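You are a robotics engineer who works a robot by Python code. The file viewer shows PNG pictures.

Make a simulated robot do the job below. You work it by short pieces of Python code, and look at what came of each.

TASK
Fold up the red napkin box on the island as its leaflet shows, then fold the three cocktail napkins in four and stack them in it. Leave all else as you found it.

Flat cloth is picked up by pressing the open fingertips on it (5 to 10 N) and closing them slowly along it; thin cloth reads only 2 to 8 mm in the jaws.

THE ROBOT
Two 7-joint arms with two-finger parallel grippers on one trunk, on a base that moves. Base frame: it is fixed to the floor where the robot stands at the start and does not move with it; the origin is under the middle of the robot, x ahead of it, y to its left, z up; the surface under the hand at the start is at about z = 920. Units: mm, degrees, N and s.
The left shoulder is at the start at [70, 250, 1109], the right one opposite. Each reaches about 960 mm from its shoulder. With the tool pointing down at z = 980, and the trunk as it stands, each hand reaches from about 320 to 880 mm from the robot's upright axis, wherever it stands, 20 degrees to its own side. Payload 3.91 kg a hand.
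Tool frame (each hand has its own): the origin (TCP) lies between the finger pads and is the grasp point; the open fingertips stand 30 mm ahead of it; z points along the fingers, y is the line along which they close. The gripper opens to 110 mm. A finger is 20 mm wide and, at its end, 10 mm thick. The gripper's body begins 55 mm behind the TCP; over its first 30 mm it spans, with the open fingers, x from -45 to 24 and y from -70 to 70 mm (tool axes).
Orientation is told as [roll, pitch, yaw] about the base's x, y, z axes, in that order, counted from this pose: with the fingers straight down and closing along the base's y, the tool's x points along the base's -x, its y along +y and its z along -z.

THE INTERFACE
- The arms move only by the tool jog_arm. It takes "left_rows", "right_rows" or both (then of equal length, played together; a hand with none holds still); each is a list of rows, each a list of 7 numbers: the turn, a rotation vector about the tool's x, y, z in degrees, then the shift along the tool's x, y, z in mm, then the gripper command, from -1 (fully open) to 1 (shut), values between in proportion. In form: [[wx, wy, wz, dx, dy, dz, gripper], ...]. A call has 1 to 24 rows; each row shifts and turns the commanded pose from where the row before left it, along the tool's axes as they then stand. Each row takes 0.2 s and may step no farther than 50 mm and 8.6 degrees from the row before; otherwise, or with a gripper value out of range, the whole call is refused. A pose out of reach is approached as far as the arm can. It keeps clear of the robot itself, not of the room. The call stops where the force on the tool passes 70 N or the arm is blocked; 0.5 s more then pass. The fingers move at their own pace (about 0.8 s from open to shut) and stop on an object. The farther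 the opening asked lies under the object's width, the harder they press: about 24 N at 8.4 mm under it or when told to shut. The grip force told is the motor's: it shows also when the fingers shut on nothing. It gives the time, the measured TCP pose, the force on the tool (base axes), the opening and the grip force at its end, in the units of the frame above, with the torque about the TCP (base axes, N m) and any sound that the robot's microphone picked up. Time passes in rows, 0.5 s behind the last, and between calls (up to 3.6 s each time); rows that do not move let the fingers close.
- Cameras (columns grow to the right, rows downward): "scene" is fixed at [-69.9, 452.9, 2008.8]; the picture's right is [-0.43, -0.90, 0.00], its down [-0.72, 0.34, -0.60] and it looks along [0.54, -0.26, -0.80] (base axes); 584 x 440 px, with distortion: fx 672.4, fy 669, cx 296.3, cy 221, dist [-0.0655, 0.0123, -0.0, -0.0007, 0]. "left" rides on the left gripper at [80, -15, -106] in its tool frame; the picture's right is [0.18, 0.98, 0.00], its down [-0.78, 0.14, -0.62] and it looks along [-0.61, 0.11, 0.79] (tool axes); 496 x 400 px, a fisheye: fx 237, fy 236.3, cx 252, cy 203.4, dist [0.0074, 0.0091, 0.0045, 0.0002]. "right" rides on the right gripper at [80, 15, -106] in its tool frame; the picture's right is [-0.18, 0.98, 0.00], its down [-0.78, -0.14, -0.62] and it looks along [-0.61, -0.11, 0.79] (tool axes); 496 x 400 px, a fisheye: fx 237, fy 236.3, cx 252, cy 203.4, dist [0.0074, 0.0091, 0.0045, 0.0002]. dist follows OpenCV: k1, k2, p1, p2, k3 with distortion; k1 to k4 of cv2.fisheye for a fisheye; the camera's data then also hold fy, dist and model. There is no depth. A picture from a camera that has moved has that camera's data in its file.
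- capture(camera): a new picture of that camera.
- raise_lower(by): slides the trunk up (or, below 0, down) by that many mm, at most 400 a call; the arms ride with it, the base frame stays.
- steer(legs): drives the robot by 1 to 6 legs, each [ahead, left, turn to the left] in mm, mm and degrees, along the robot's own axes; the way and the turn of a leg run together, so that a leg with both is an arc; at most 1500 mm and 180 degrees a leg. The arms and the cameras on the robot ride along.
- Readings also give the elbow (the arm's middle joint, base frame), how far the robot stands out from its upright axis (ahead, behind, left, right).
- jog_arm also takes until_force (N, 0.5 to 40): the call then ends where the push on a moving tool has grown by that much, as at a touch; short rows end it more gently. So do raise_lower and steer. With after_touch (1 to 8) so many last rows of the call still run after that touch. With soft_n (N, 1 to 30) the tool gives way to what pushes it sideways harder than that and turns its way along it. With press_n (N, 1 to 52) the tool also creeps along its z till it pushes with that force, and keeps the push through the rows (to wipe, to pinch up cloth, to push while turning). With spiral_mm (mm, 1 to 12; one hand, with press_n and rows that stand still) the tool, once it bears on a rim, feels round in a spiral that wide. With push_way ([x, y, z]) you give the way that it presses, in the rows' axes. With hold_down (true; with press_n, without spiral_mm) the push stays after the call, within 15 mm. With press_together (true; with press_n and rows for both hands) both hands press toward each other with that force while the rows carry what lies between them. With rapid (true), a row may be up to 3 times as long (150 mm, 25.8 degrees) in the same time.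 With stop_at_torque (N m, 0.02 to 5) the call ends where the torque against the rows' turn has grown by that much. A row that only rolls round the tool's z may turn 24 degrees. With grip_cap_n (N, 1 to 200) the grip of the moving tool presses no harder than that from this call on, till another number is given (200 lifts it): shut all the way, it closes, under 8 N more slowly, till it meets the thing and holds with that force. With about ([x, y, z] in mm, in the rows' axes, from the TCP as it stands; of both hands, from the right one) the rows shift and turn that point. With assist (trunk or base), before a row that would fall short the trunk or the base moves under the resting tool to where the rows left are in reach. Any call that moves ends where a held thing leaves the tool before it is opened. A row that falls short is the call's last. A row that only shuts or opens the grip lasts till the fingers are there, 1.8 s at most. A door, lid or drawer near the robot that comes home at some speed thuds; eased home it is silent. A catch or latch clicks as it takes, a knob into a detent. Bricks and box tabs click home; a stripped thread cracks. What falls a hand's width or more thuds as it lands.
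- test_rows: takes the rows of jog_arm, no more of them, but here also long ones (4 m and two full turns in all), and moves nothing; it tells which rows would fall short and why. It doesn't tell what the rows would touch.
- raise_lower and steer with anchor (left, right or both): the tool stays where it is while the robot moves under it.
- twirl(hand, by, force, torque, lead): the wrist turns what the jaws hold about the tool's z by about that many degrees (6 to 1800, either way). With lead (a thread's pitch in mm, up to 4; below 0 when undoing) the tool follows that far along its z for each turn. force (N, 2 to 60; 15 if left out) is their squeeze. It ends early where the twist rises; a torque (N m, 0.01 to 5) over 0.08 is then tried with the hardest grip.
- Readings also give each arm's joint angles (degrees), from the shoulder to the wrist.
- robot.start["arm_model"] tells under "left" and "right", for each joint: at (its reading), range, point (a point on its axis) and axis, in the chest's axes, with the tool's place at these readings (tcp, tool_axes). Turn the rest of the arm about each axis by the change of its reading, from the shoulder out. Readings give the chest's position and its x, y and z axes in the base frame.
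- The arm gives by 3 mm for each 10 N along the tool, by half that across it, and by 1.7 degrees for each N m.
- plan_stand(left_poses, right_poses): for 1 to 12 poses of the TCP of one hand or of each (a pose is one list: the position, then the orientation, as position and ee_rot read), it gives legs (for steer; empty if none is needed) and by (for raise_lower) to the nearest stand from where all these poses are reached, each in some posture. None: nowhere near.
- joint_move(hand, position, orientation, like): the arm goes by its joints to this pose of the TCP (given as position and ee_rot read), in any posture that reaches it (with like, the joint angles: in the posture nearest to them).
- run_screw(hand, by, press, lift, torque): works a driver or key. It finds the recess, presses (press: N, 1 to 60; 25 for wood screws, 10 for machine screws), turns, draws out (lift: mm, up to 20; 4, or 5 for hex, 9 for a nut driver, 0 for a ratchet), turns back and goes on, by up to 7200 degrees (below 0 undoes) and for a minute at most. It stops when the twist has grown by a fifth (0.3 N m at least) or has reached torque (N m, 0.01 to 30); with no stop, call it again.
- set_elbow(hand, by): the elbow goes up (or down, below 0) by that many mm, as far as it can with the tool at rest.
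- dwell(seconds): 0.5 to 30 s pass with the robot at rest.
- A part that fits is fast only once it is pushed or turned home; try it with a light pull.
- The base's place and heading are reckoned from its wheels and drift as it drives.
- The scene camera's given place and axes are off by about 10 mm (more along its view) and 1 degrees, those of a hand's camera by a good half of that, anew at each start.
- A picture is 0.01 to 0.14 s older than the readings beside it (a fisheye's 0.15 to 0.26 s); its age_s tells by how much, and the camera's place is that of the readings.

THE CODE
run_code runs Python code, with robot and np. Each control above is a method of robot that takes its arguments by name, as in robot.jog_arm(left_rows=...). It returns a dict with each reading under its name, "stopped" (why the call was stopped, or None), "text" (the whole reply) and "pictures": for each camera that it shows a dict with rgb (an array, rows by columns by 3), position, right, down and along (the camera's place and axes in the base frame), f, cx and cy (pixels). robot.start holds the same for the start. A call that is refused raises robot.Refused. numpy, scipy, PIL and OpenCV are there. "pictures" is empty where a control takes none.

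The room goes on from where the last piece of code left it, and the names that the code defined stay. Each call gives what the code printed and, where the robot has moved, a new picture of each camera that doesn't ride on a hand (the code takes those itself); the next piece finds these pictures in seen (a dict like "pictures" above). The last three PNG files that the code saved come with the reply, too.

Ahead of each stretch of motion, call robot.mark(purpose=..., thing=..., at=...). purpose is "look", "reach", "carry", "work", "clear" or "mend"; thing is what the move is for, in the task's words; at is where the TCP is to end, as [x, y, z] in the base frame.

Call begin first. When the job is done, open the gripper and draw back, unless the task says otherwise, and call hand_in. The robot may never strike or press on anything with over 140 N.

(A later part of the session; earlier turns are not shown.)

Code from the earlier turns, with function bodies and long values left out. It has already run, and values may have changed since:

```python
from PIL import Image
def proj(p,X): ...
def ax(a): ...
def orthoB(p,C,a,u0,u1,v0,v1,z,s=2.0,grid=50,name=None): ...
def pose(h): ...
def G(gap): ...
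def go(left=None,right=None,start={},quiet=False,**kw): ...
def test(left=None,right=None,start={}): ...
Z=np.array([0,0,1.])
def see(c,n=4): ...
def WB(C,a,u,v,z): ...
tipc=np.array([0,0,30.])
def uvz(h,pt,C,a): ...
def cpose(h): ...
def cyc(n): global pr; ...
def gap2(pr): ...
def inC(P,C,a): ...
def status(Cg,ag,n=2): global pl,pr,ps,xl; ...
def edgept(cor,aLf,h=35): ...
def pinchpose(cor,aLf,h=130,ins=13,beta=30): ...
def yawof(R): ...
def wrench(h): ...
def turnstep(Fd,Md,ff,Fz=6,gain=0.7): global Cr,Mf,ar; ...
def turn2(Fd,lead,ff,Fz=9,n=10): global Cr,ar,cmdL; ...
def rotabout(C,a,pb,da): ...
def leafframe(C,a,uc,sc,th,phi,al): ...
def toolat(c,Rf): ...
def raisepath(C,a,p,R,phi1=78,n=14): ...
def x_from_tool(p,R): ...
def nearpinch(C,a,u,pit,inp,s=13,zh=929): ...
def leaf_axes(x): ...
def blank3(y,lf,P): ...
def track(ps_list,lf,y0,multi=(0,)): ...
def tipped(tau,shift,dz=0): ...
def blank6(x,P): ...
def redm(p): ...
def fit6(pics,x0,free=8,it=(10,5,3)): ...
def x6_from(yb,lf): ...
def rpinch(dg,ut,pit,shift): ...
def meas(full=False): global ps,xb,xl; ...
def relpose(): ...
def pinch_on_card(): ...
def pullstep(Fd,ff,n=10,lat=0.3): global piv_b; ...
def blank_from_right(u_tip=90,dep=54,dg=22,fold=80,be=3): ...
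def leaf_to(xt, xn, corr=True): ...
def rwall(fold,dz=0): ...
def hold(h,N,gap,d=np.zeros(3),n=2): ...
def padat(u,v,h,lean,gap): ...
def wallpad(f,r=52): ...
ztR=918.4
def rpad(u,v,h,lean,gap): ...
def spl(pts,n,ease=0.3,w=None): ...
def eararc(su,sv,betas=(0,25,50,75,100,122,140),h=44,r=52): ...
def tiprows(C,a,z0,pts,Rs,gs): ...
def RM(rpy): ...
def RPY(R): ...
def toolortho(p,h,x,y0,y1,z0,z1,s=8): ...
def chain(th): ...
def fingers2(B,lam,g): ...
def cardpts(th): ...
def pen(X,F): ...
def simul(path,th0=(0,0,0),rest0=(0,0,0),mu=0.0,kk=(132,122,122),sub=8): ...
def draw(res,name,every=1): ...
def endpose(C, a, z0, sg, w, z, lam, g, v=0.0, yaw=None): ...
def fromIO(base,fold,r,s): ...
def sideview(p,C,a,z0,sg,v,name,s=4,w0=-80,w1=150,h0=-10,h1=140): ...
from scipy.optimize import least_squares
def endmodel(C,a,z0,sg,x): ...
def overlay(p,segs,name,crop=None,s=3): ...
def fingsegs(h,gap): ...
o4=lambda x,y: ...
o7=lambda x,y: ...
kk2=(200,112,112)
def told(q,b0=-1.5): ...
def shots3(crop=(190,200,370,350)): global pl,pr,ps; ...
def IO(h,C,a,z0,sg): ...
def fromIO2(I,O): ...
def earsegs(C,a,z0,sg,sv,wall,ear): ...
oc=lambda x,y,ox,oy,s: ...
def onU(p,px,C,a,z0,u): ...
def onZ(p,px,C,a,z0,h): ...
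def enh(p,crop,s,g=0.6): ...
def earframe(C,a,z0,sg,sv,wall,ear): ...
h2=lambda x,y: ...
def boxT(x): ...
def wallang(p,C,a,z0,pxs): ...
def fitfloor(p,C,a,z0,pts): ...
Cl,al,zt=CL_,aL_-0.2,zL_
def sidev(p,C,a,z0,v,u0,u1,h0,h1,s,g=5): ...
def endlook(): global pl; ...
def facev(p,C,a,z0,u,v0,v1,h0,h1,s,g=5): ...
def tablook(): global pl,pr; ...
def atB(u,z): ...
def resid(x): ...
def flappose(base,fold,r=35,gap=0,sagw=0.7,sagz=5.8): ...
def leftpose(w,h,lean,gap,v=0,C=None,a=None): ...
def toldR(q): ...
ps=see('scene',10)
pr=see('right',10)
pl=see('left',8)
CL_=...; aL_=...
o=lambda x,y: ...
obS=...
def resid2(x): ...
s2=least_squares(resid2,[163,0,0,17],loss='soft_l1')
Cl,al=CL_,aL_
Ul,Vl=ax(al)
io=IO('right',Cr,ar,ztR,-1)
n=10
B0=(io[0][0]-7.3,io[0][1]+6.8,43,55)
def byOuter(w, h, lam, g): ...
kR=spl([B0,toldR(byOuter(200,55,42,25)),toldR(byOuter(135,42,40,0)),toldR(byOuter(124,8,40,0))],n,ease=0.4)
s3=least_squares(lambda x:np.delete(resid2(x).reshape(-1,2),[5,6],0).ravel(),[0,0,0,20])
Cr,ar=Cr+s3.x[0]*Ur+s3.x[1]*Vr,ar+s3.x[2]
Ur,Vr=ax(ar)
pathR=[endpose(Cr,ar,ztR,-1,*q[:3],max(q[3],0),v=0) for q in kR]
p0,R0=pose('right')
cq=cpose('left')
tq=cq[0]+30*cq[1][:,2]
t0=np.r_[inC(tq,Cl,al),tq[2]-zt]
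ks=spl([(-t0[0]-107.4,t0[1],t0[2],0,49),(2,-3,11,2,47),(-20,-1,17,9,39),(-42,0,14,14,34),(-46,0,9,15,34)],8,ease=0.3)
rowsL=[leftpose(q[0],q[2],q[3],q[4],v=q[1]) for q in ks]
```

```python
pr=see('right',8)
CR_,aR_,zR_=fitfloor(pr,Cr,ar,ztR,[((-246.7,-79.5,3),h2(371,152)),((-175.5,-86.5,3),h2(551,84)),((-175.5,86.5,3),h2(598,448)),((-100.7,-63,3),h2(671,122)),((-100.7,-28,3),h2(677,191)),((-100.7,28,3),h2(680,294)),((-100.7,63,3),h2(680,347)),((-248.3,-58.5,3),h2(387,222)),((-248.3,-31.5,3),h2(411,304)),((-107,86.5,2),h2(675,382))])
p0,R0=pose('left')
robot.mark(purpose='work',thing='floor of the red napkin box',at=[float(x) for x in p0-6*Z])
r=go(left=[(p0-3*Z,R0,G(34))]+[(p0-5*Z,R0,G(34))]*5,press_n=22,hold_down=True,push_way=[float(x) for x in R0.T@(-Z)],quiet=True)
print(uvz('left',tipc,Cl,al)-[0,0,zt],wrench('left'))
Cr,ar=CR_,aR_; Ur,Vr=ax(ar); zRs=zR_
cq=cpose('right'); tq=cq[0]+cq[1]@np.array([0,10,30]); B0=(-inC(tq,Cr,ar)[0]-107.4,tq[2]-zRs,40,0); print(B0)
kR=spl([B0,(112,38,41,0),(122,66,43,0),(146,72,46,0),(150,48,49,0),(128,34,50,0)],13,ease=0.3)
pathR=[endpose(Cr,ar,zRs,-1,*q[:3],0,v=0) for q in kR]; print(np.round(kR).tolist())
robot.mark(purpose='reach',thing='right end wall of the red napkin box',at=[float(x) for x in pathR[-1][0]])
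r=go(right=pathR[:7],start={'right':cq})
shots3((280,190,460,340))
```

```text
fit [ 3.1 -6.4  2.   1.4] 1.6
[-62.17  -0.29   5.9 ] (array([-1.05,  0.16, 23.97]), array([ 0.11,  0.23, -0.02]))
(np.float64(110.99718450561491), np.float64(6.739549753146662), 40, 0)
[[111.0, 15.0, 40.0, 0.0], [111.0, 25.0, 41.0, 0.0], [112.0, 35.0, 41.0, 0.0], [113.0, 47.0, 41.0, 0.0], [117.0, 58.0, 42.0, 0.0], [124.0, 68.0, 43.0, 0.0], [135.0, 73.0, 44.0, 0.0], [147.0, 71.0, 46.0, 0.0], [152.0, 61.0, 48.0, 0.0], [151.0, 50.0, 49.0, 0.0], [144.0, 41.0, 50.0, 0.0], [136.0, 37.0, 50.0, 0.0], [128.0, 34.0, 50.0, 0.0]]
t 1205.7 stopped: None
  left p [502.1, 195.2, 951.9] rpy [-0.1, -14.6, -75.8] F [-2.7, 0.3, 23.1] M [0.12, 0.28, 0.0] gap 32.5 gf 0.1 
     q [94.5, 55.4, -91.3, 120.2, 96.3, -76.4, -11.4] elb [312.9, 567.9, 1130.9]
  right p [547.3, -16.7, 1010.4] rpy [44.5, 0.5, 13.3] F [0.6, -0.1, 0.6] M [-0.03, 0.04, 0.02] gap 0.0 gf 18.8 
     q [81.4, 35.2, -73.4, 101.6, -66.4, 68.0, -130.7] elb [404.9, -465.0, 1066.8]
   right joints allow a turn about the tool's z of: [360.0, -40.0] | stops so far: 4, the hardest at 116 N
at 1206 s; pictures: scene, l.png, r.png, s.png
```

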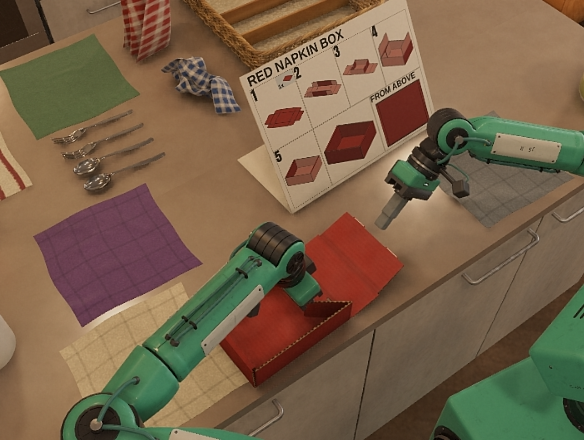

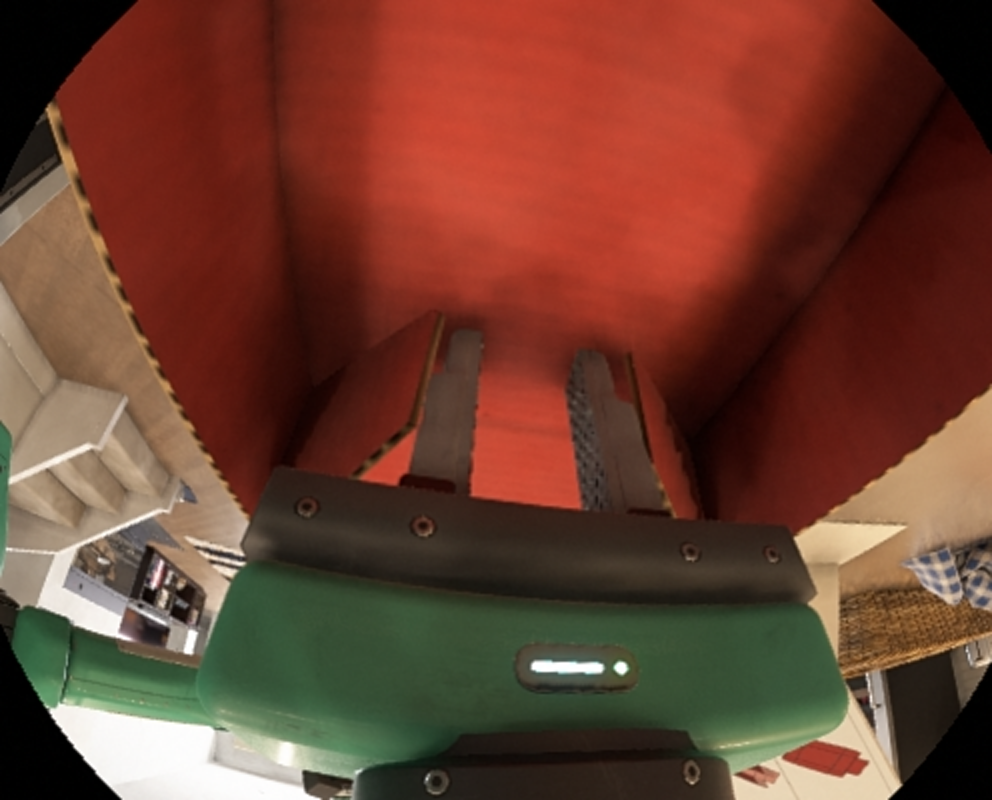

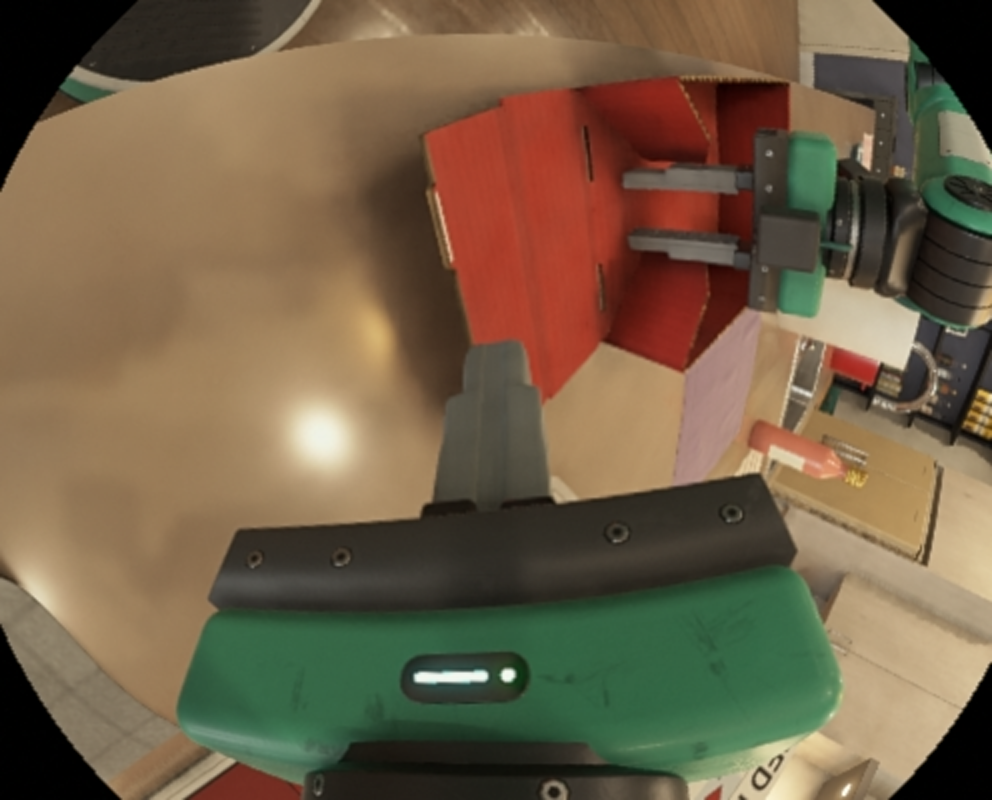

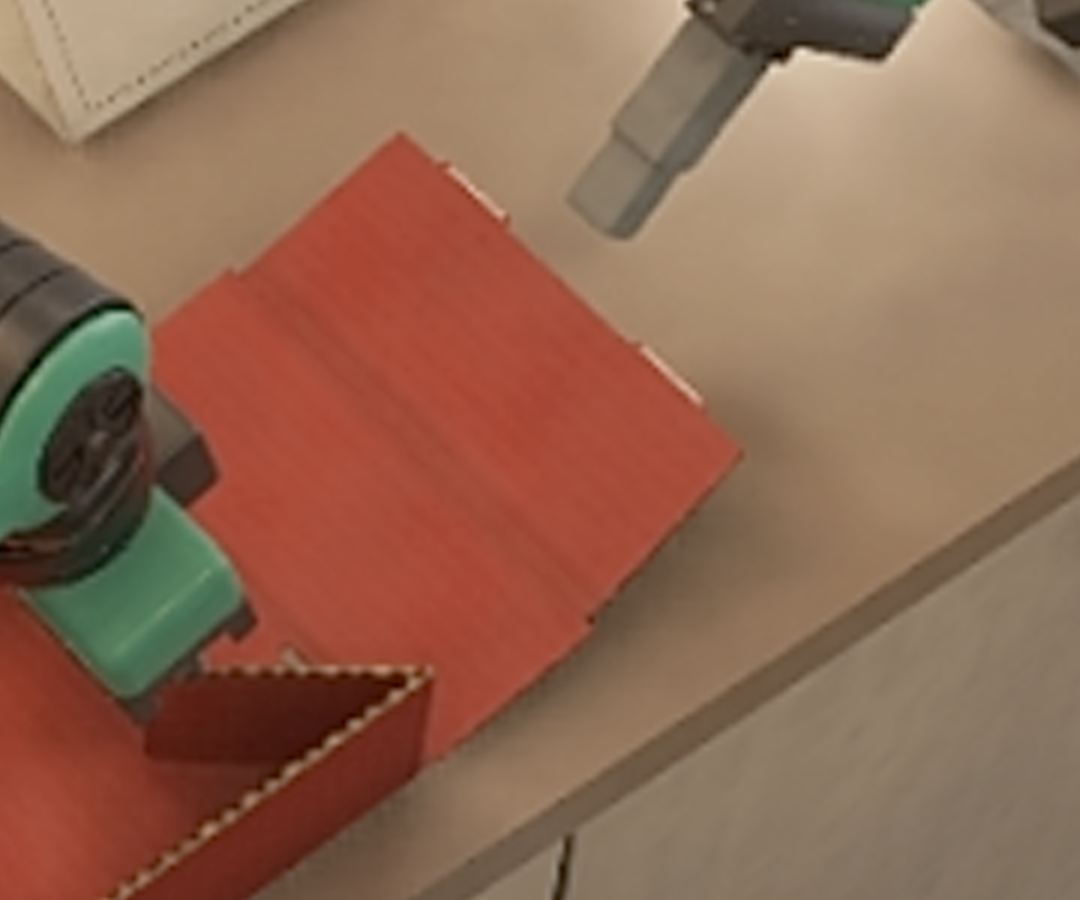

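```python
import inspect
shots3()
print(pose('left'),pose('right'))
print(wrench('left') if True else 0)
```

```text
(array([502.1, 195.2, 951.9]), array([[-0.24,  0.97,  0.06],
       [ 0.94,  0.24, -0.24],
       [-0.25, -0.  , -0.97]])) (array([ 547.3,  -16.7, 1010.4]), array([[-0.97, -0.16, -0.17],
       [-0.23,  0.7 ,  0.68],
       [ 0.01,  0.7 , -0.71]]))
(array([-2.7,  0.3, 23.1]), array([0.12, 0.28, 0.  ]))
at 1206 s; pictures: l.png, r.png, s.png
```

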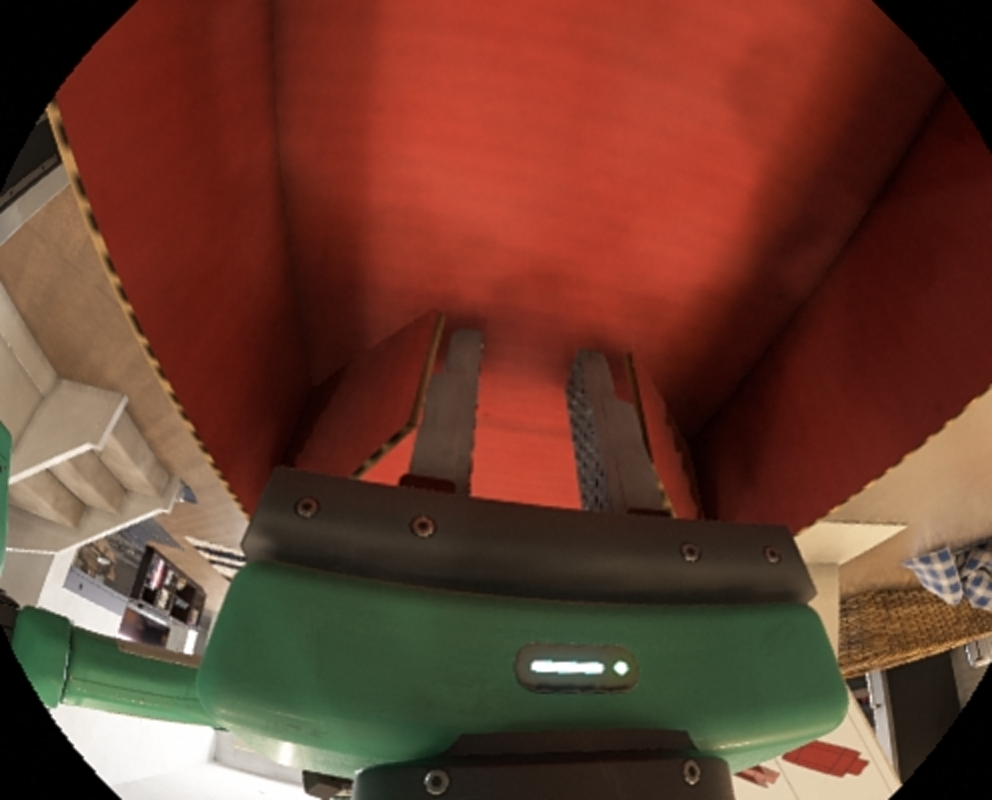

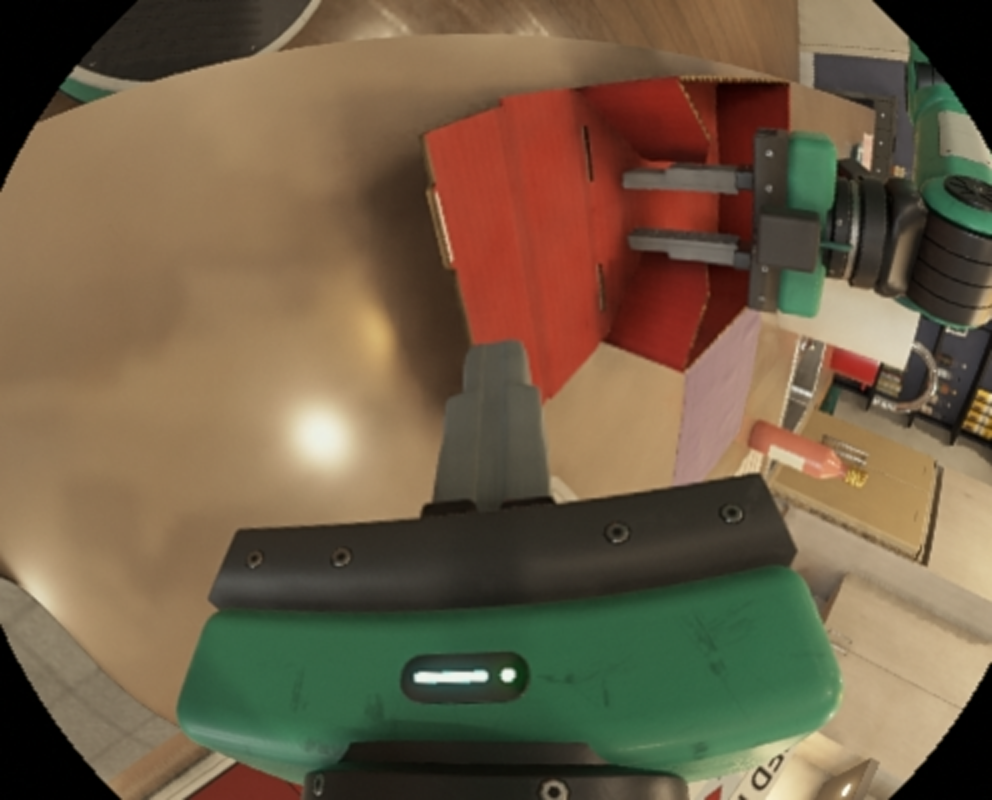

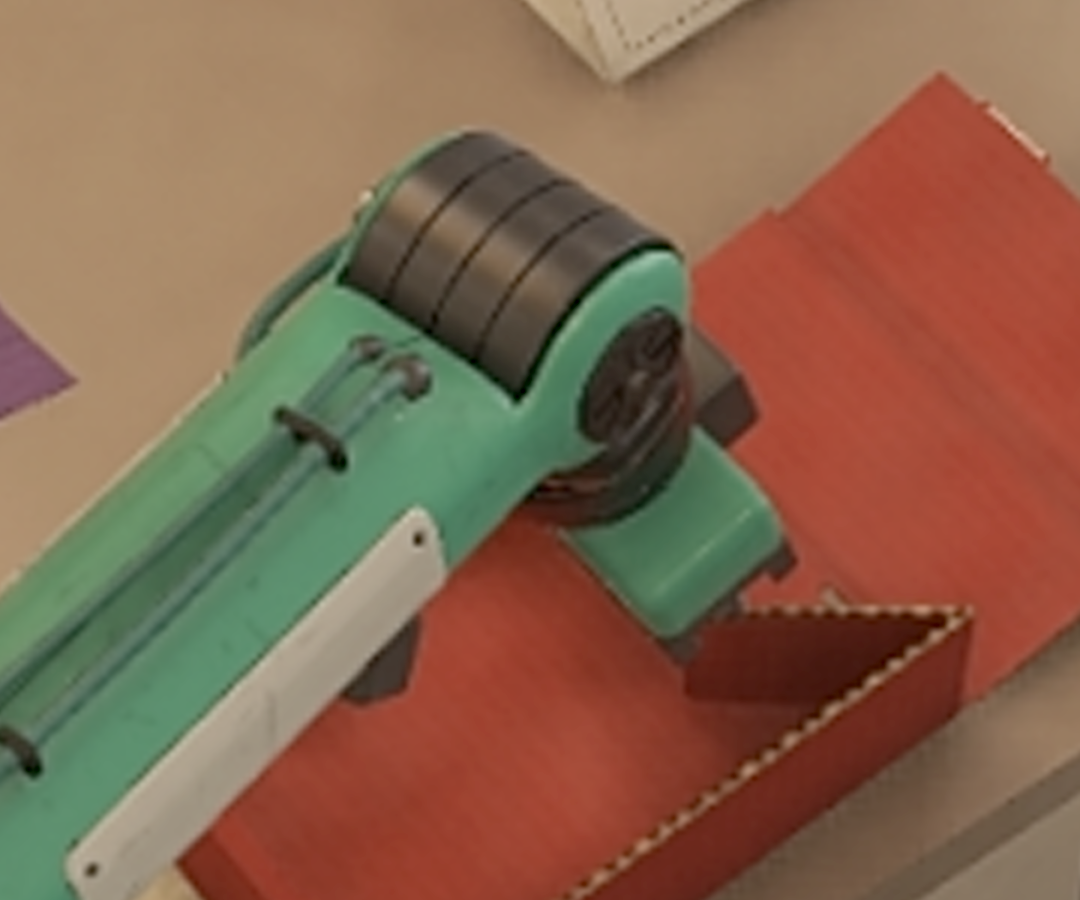

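```python
obs=[((3,-79.5,0),h2(424,135)),((1,86.5,0),h2(548,398)),((1,-86.5,0),h2(505,98)),((3,-60,3.3),h2(426,190)),((3,-30,3.3),h2(444,266))]
slots=[((-100.7,-60.5,2),h2(585,127)),((-100.7,-29.5,2),h2(591,180)),((-100.7,29.5,2),h2(600,264)),((-100.7,60.5,2),h2(601,310))]
def rs(x):
    du,dv,dz,da,b,t=x; C2=Cr+du*Ur+dv*Vr; a2=ar+da
    P=chain(np.radians([b,t/2,t/2])); f=np.radians(b+t); d=np.array([np.cos(f),np.sin(f)])
    pts=[WB(C2,a2,-(107.4+(P[i]+e*d)[0]),v,ztR+dz+(P[i]+e*d)[1]) for (i,v,e),_ in obs]+[WB(C2,a2,u,v,ztR+dz+h) for (u,v,h),_ in slots]
    return np.r_[(proj(pr,np.array(pts))-np.array([q for _,q in obs+slots])).ravel(),0.2*dz]
s=least_squares(rs,[0,0,0,0,18,10]); print(np.round(s.x,1),np.round(s.fun,1))
du,dv,dz,da,b,t=s.x
print(np.round(chain(np.radians([b,t/2,t/2])),1))
segs,W,P=endmodel(Cr+du*Ur+dv*Vr,ar+da,ztR+dz,-1,[0,0,0,b,t/2,t/2])
overlay(pr,segs,'o.png',(170,10,420,230),4)
print(IO('right',Cr,ar,ztR,-1), pathR)
```

```text
[ 0.7  1.7  2.3 -0.5 10.1 12.2] [-2.  -0.5  1.8 -0.7 -1.1  0.3  0.7 -0.8  1.  -0.2 -0.4  2.  -0.3 -0.  -0.3  1.5  1.  -0.7  0.5]
[[  0.    1.5]
 [ 65.6  13.1]
 [ 73.3  15.4]
 [133.1  39.9]]
[[142.5  70.6]
 [142.5  70.6]] [(array([540.67,   7.92, 951.95]), array([[-0.97, -0.17, -0.15],
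       [-0.23,  0.74,  0.63],
       [ 0.  ,  0.65, -0.76]]), 1.0), (array([540.73,   7.66, 961.42]), array([[-0.97, -0.17, -0.15],
       [-0.23,  0.74,  0.63],
       [ 0.  ,  0.65, -0.76]]), 1.0), (array([540.88,   7.01, 971.86]), array([[-0.97, -0.17, -0.15],
       [-0.23,  0.74,  0.64],
       [ 0.  ,  0.65, -0.76]]), 1.0), (array([541.22,   5.57, 982.97]), array([[-0.97, -0.17, -0.15],
       [-0.23,  0.73,  0.64],
       [-0.  ,  0.66, -0.75]]), 1.0), (array([542.05,   2.02, 994.08]), array([[-0.97, -0.17, -0.15],
       [-0.23,  0.72,  0.65],
       [ 0.  ,  0.67, -0.74]]), 1.0), (array([ 543.82,   -5.55, 1003.24]), array([[-0.97, -0.17, -0.16],
       [-0.23,  0.71,  0.67],
       [ 0.  ,  0.69, -0.73]]), 1.0), (array([ 546.41,  -16.62, 1008.12]), array([[-0.97, -0.16, -0.16],
       [-0.23,  0.69,  0.68],
       [ 0.  ,  0.7 , -0.71]]), 1.0), (array([ 549.16,  -28.39, 1005.42]), array([[-0.97, -0.16, -0.16],
       [-0.23,  0.67,  0.7 ],
       [-0.  ,  0.72, -0.69]]), 1.0), (array([550.38, -33.59, 994.06]), array([[-0.97, -0.15, -0.17],
       [-0.23,  0.66,  0.72],
       [-0.  ,  0.74, -0.67]]), 1.0), (array([550.19, -32.78, 982.24]), array([[-0.97, -0.15, -0.17],
       [-0.23,  0.64,  0.73],
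       [ 0.  ,  0.75, -0.66]]), 1.0), (array([548.78, -26.73, 973.57]), array([[-0.97, -0.15, -0.17],
       [-0.23,  0.63,  0.74],
       [-0.  ,  0.76, -0.65]]), 1.0), (array([546.86, -18.55, 968.93]), array([[-0.97, -0.15, -0.17],
       [-0.23,  0.63,  0.74],
       [ 0.  ,  0.76, -0.64]]), 1.0), (array([545.08, -10.94, 966.05]), array([[-0.97, -0.15, -0.17],
       [-0.23,  0.63,  0.75],
       [ 0.  ,  0.77, -0.64]]), 1.0)]
at 1206 s; pictures: o.png
```

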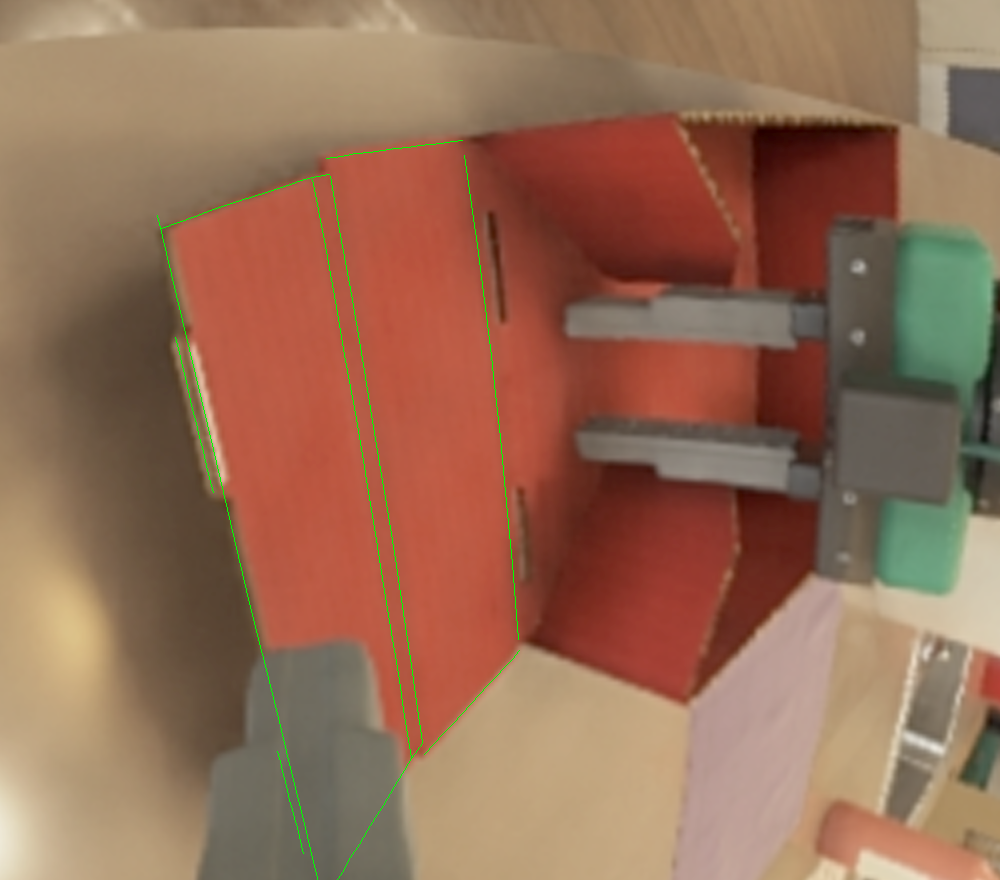

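```python
pp=spl([(135,73,44.5,0),(149,58,47,0),(146,36,50,0),(126,25,50,0),(113,36,50,0),(98,50,50,0),(72,54,50,0),(46,52,50,0),(26,57,50,0),(6,61,50,0)],24,0.2)
res=simul(np.r_[[(135,73,44.5,0)],pp],th0=(10,6,6),rest0=(12,6.5,6.5),mu=0.5,kk=kk2,sub=5)
draw(res,'sim.png')
Image.fromarray(enh(ps,(0,0,584,440),2,0.8)).save('s.png')
```

```text
at 1206 s; pictures: sim.png, s.png
```

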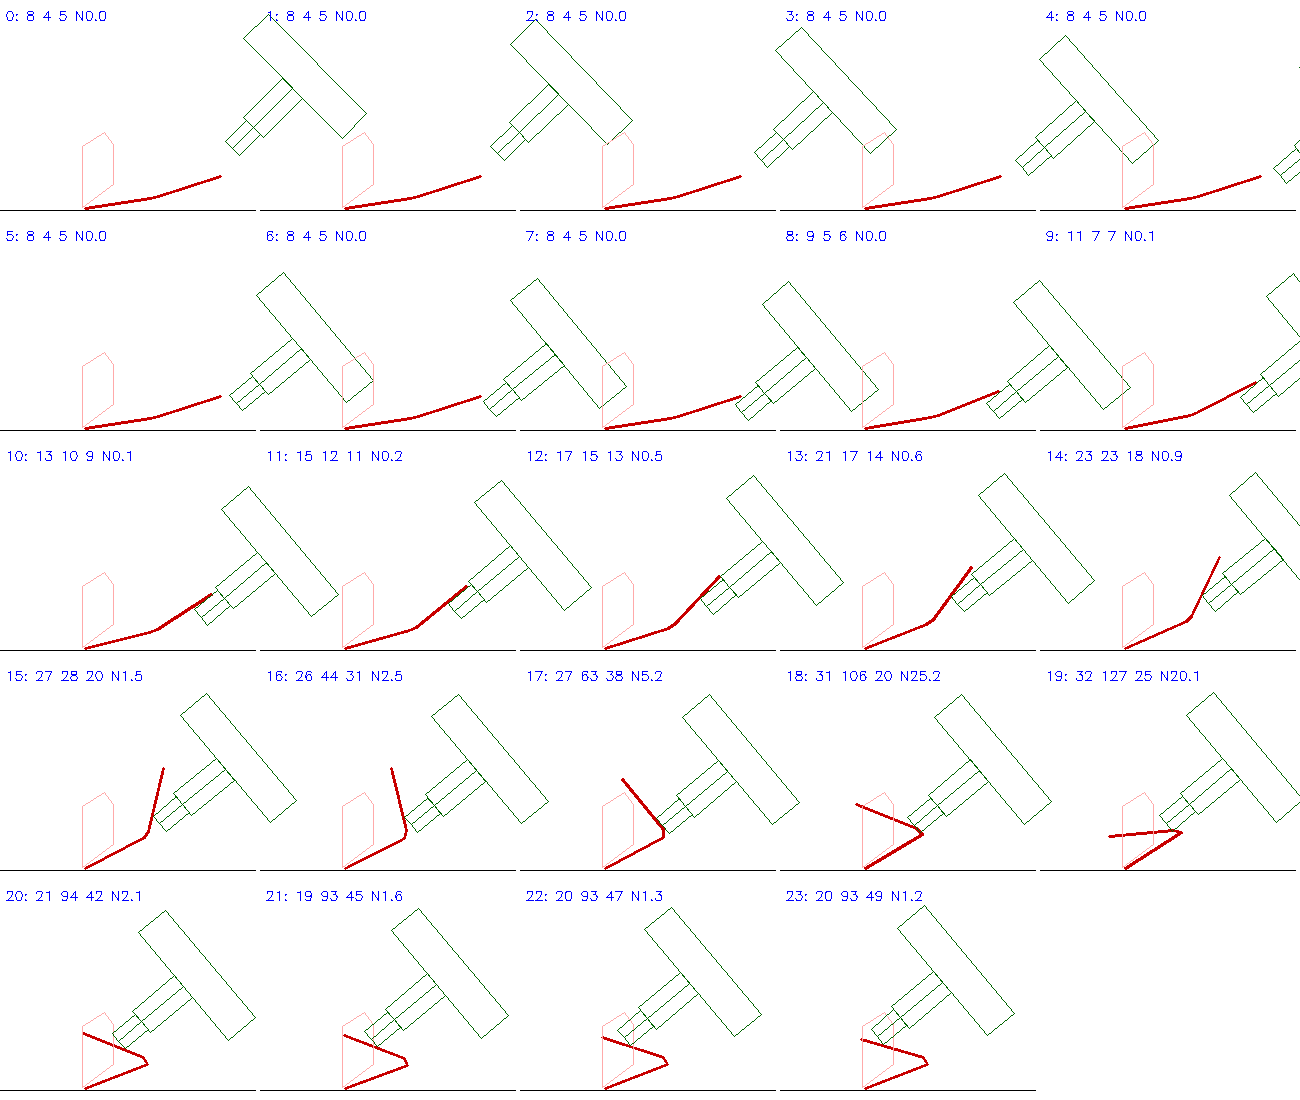

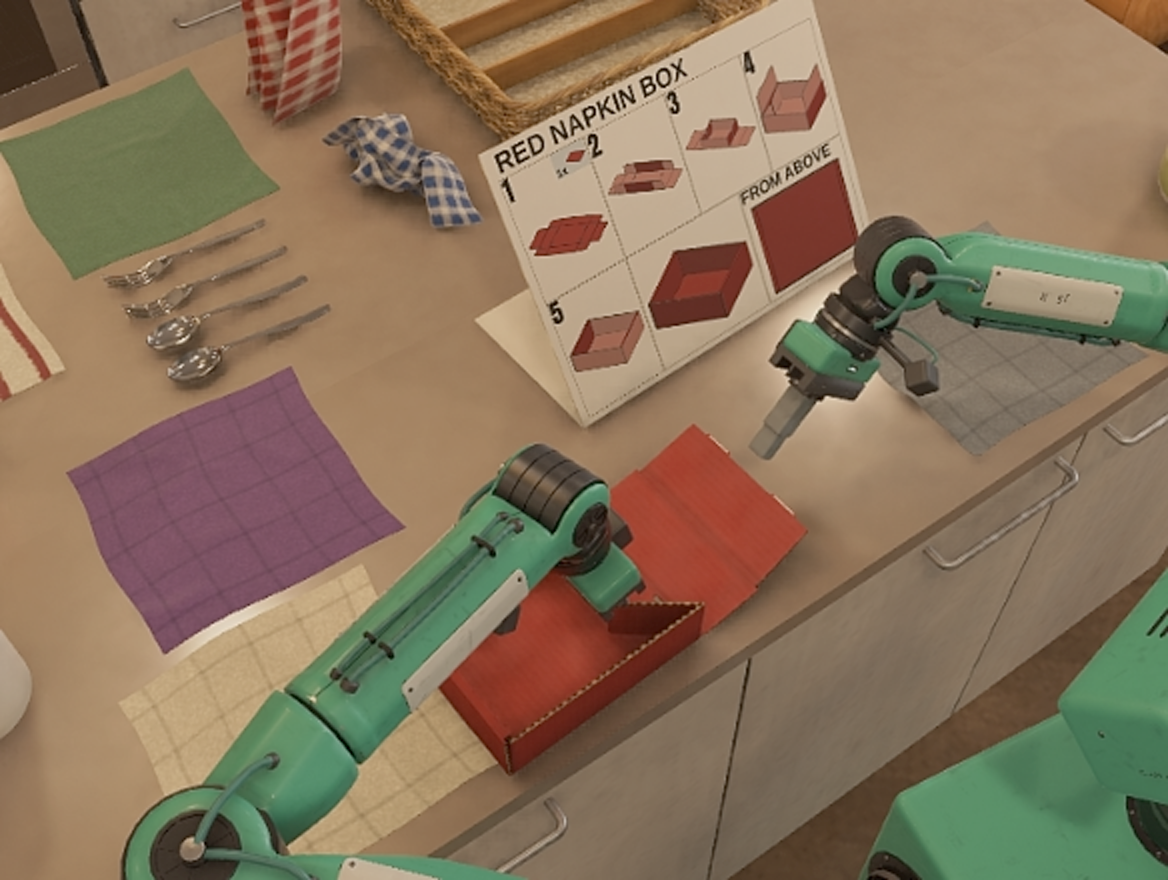

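```python
def tryp(pts,n=25,mu=0.6,name='sim.png'):
    pp=spl(pts,n,0.0); res=simul(np.r_[[pts[0]],pp],th0=(10,6,6),rest0=(13.5,7.5,7.5),mu=mu,kk=kk2,sub=5); draw(res,name); return res
r1=tryp([(140,30,50,0),(124,26,50,0),(106,32,50,0),(88,28,50,0),(70,23,50,0),(56,25,50,0),(44,40,50,0),(26,54,50,0),(6,60,50,0)])
r2=tryp([(140,30,50,0),(124,30,50,0),(106,36,50,0),(88,32,50,0),(72,28,50,0),(57,29,50,0),(44,42,50,0),(26,55,50,0),(6,61,50,0)],name='sim2.png')
```

```text
at 1206 s; pictures: sim.png, sim2.png
```

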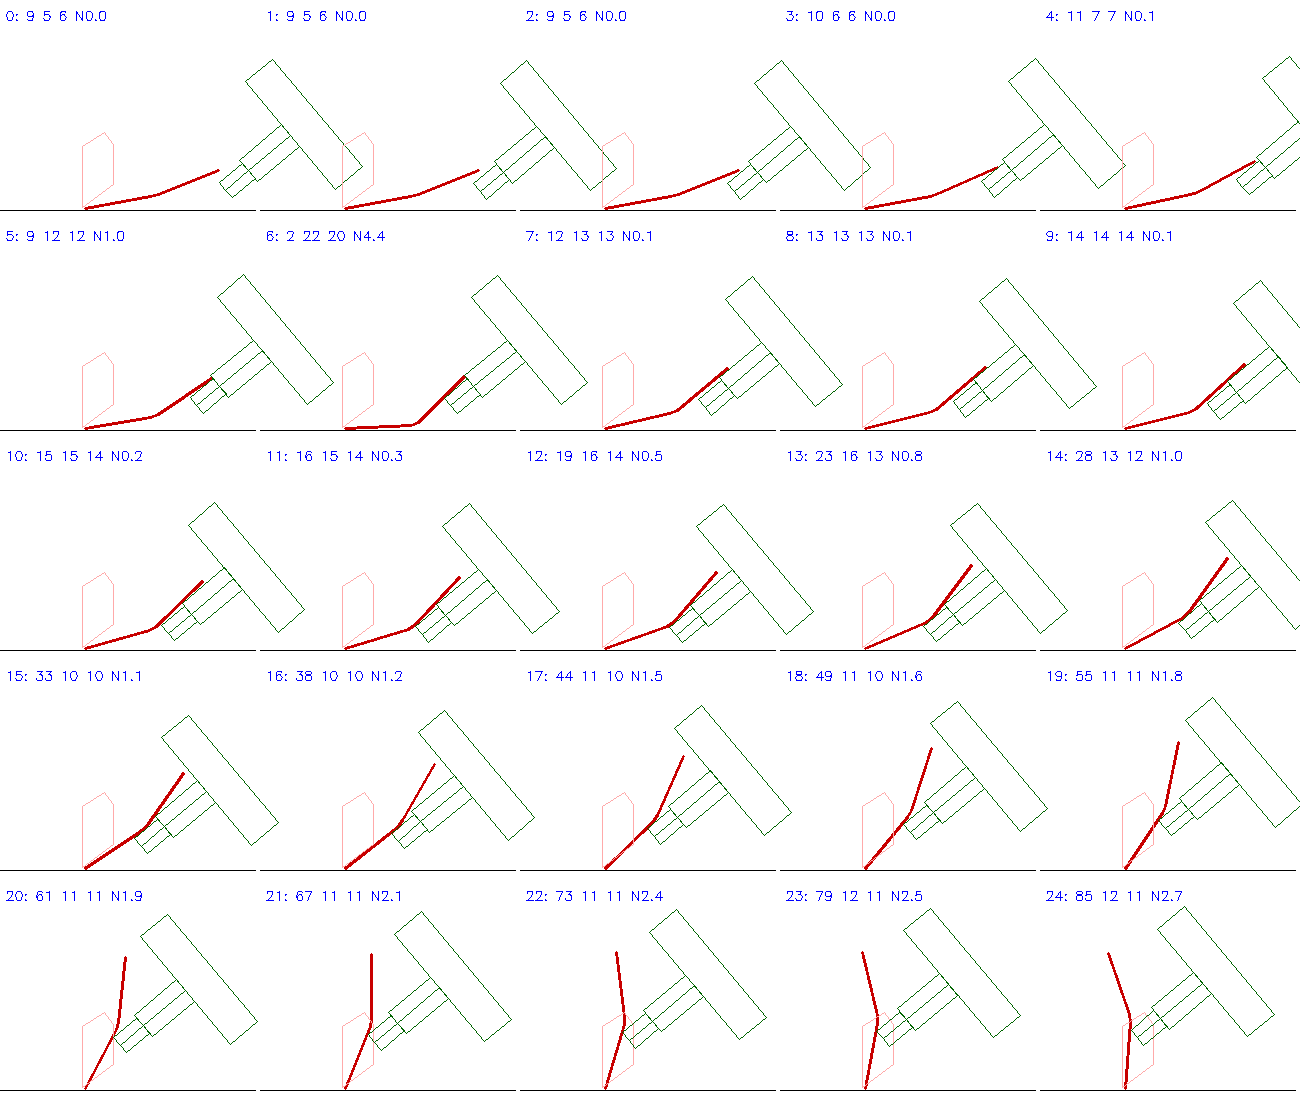

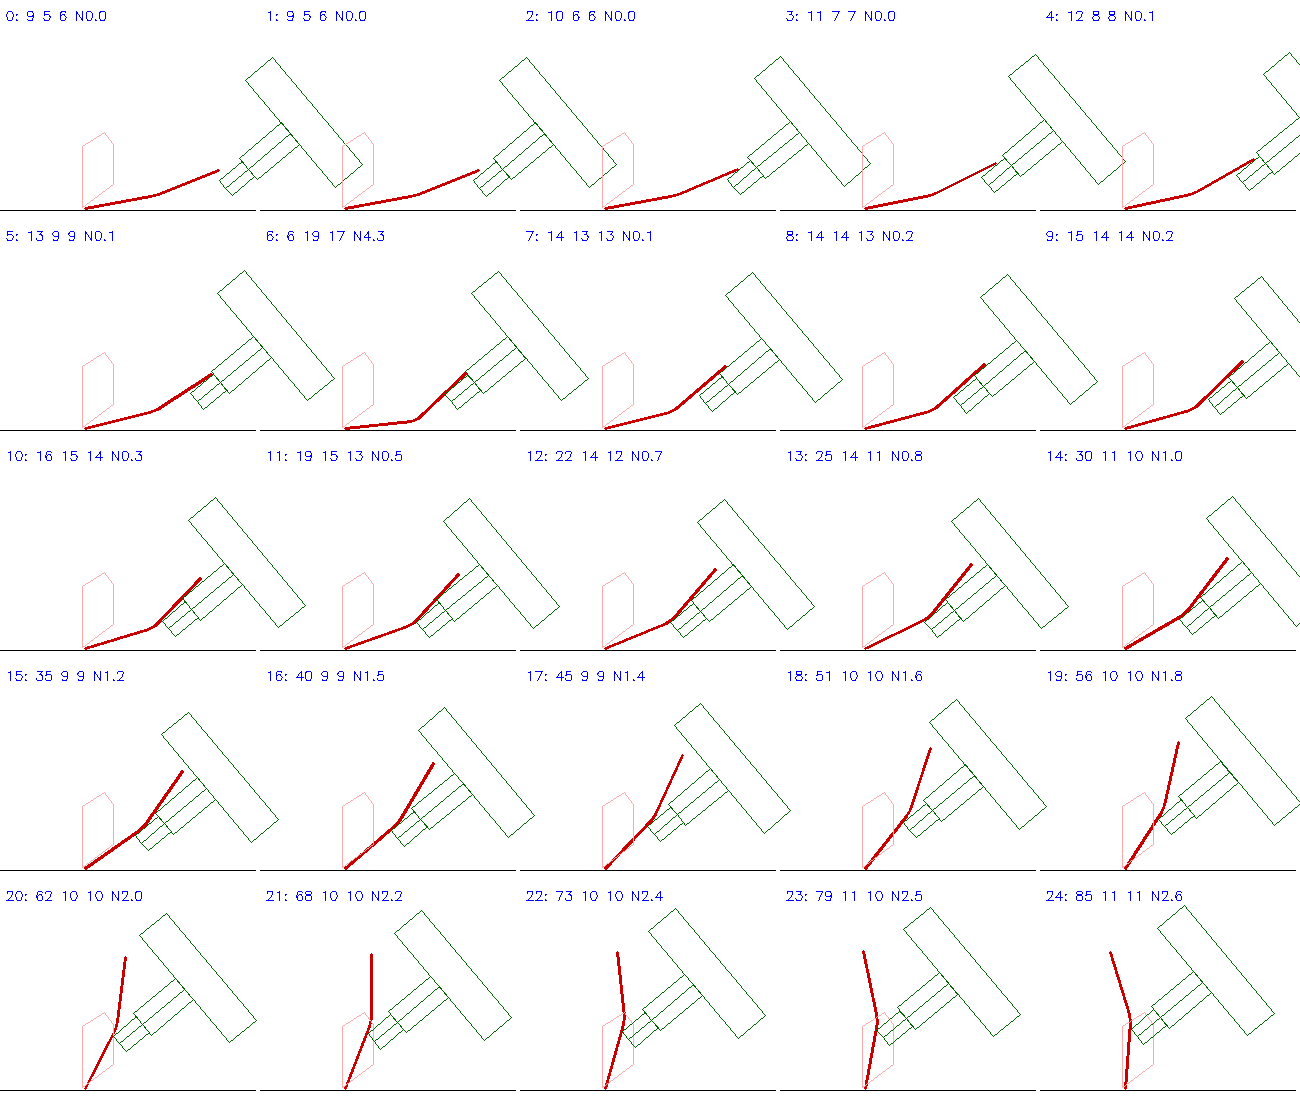

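```python
Cr=Cr+0.7*Ur+1.2*Vr; zRs=920.6
pts=[(135.3,75.5,44.5,0),(148,60,47,0),(146,38,50,0),(127,28,50,0),(108,40,50,0),(90,35,50,0),(72,29,50,0),(57,29,50,0),(50,36,50,0)]
pp=spl(pts,24,0.2)
res=simul(np.r_[[pts[0]],pp],th0=(10,6,6),rest0=(13.5,7.5,7.5),mu=0.6,kk=kk2,sub=5)
print([(int(q[0]),int(q[1]),int(np.degrees(th[0])),int(np.degrees(th[1]+th[2])),round(N,1)) for q,th,N in res])
path=[endpose(Cr,ar,zRs,-1,q[0],q[1],q[2],0,v=0) for q in pp]
print(pose('right')[0],path[0][0])
test(right=path)
```

```text
[(139, 71, 9, 11, np.float64(0.0)), (142, 68, 9, 11, np.float64(0.0)), (146, 63, 9, 11, np.float64(0.0)), (148, 57, 9, 11, np.float64(0.0)), (149, 51, 9, 11, np.float64(0.0)), (149, 45, 9, 11, np.float64(0.0)), (146, 39, 9, 11, np.float64(0.0)), (142, 34, 9, 11, np.float64(0.0)), (137, 29, 9, 11, np.float64(0.0)), (131, 27, 9, 11, np.float64(0.0)), (124, 28, 9, 11, np.float64(0.0)), (118, 32, 11, 14, np.float64(0.0)), (113, 37, 12, 17, np.float64(0.1)), (106, 40, 14, 20, np.float64(0.1)), (100, 39, 9, 32, np.float64(3.1)), (93, 36, 14, 27, np.float64(0.2)), (87, 33, 15, 28, np.float64(0.2)), (81, 31, 16, 29, np.float64(0.2)), (75, 29, 17, 29, np.float64(0.3)), (69, 28, 20, 26, np.float64(0.6)), (63, 27, 23, 26, np.float64(0.7)), (57, 28, 27, 24, np.float64(1.0)), (53, 31, 31, 21, np.float64(1.1)), (50, 36, 36, 18, np.float64(1.2))]
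[ 547.3  -16.7 1010.4] [ 548.38  -19.75 1006.7 ]
every row is in reach
at 1206 s; pictures: scene
```

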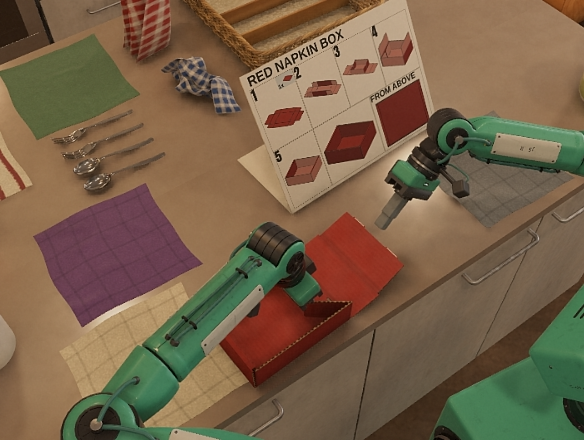

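```python
robot.mark(purpose='work',thing='right end wall of the red napkin box',at=[float(x) for x in path[-1][0]])
r=go(right=path)
shots3((250,180,430,330))
```

```text
t 1211.3 stopped: None
  left p [502.3, 195.3, 951.9] rpy [-0.2, -14.6, -75.8] F [-2.0, -0.8, 22.5] M [0.13, 0.28, -0.02] gap 32.6 gf 0.0 
     q [94.4, 55.4, -91.3, 120.2, 96.3, -76.4, -11.4] elb [312.9, 567.9, 1130.9]
  right p [528.3, 66.2, 968.1] rpy [50.0, -0.2, 13.4] F [0.1, -0.6, -0.4] M [-0.02, 0.04, 0.03] gap 0.0 gf 18.9 
     q [76.5, 27.3, -76.0, 101.2, -72.2, 57.7, -127.9] elb [425.9, -415.9, 1032.0]
   right joints allow a turn about the tool's z of: [360.0, -40.0] | stops so far: 4, the hardest at 116 N
at 1211 s; pictures: scene, l.png, r.png, s.png
```

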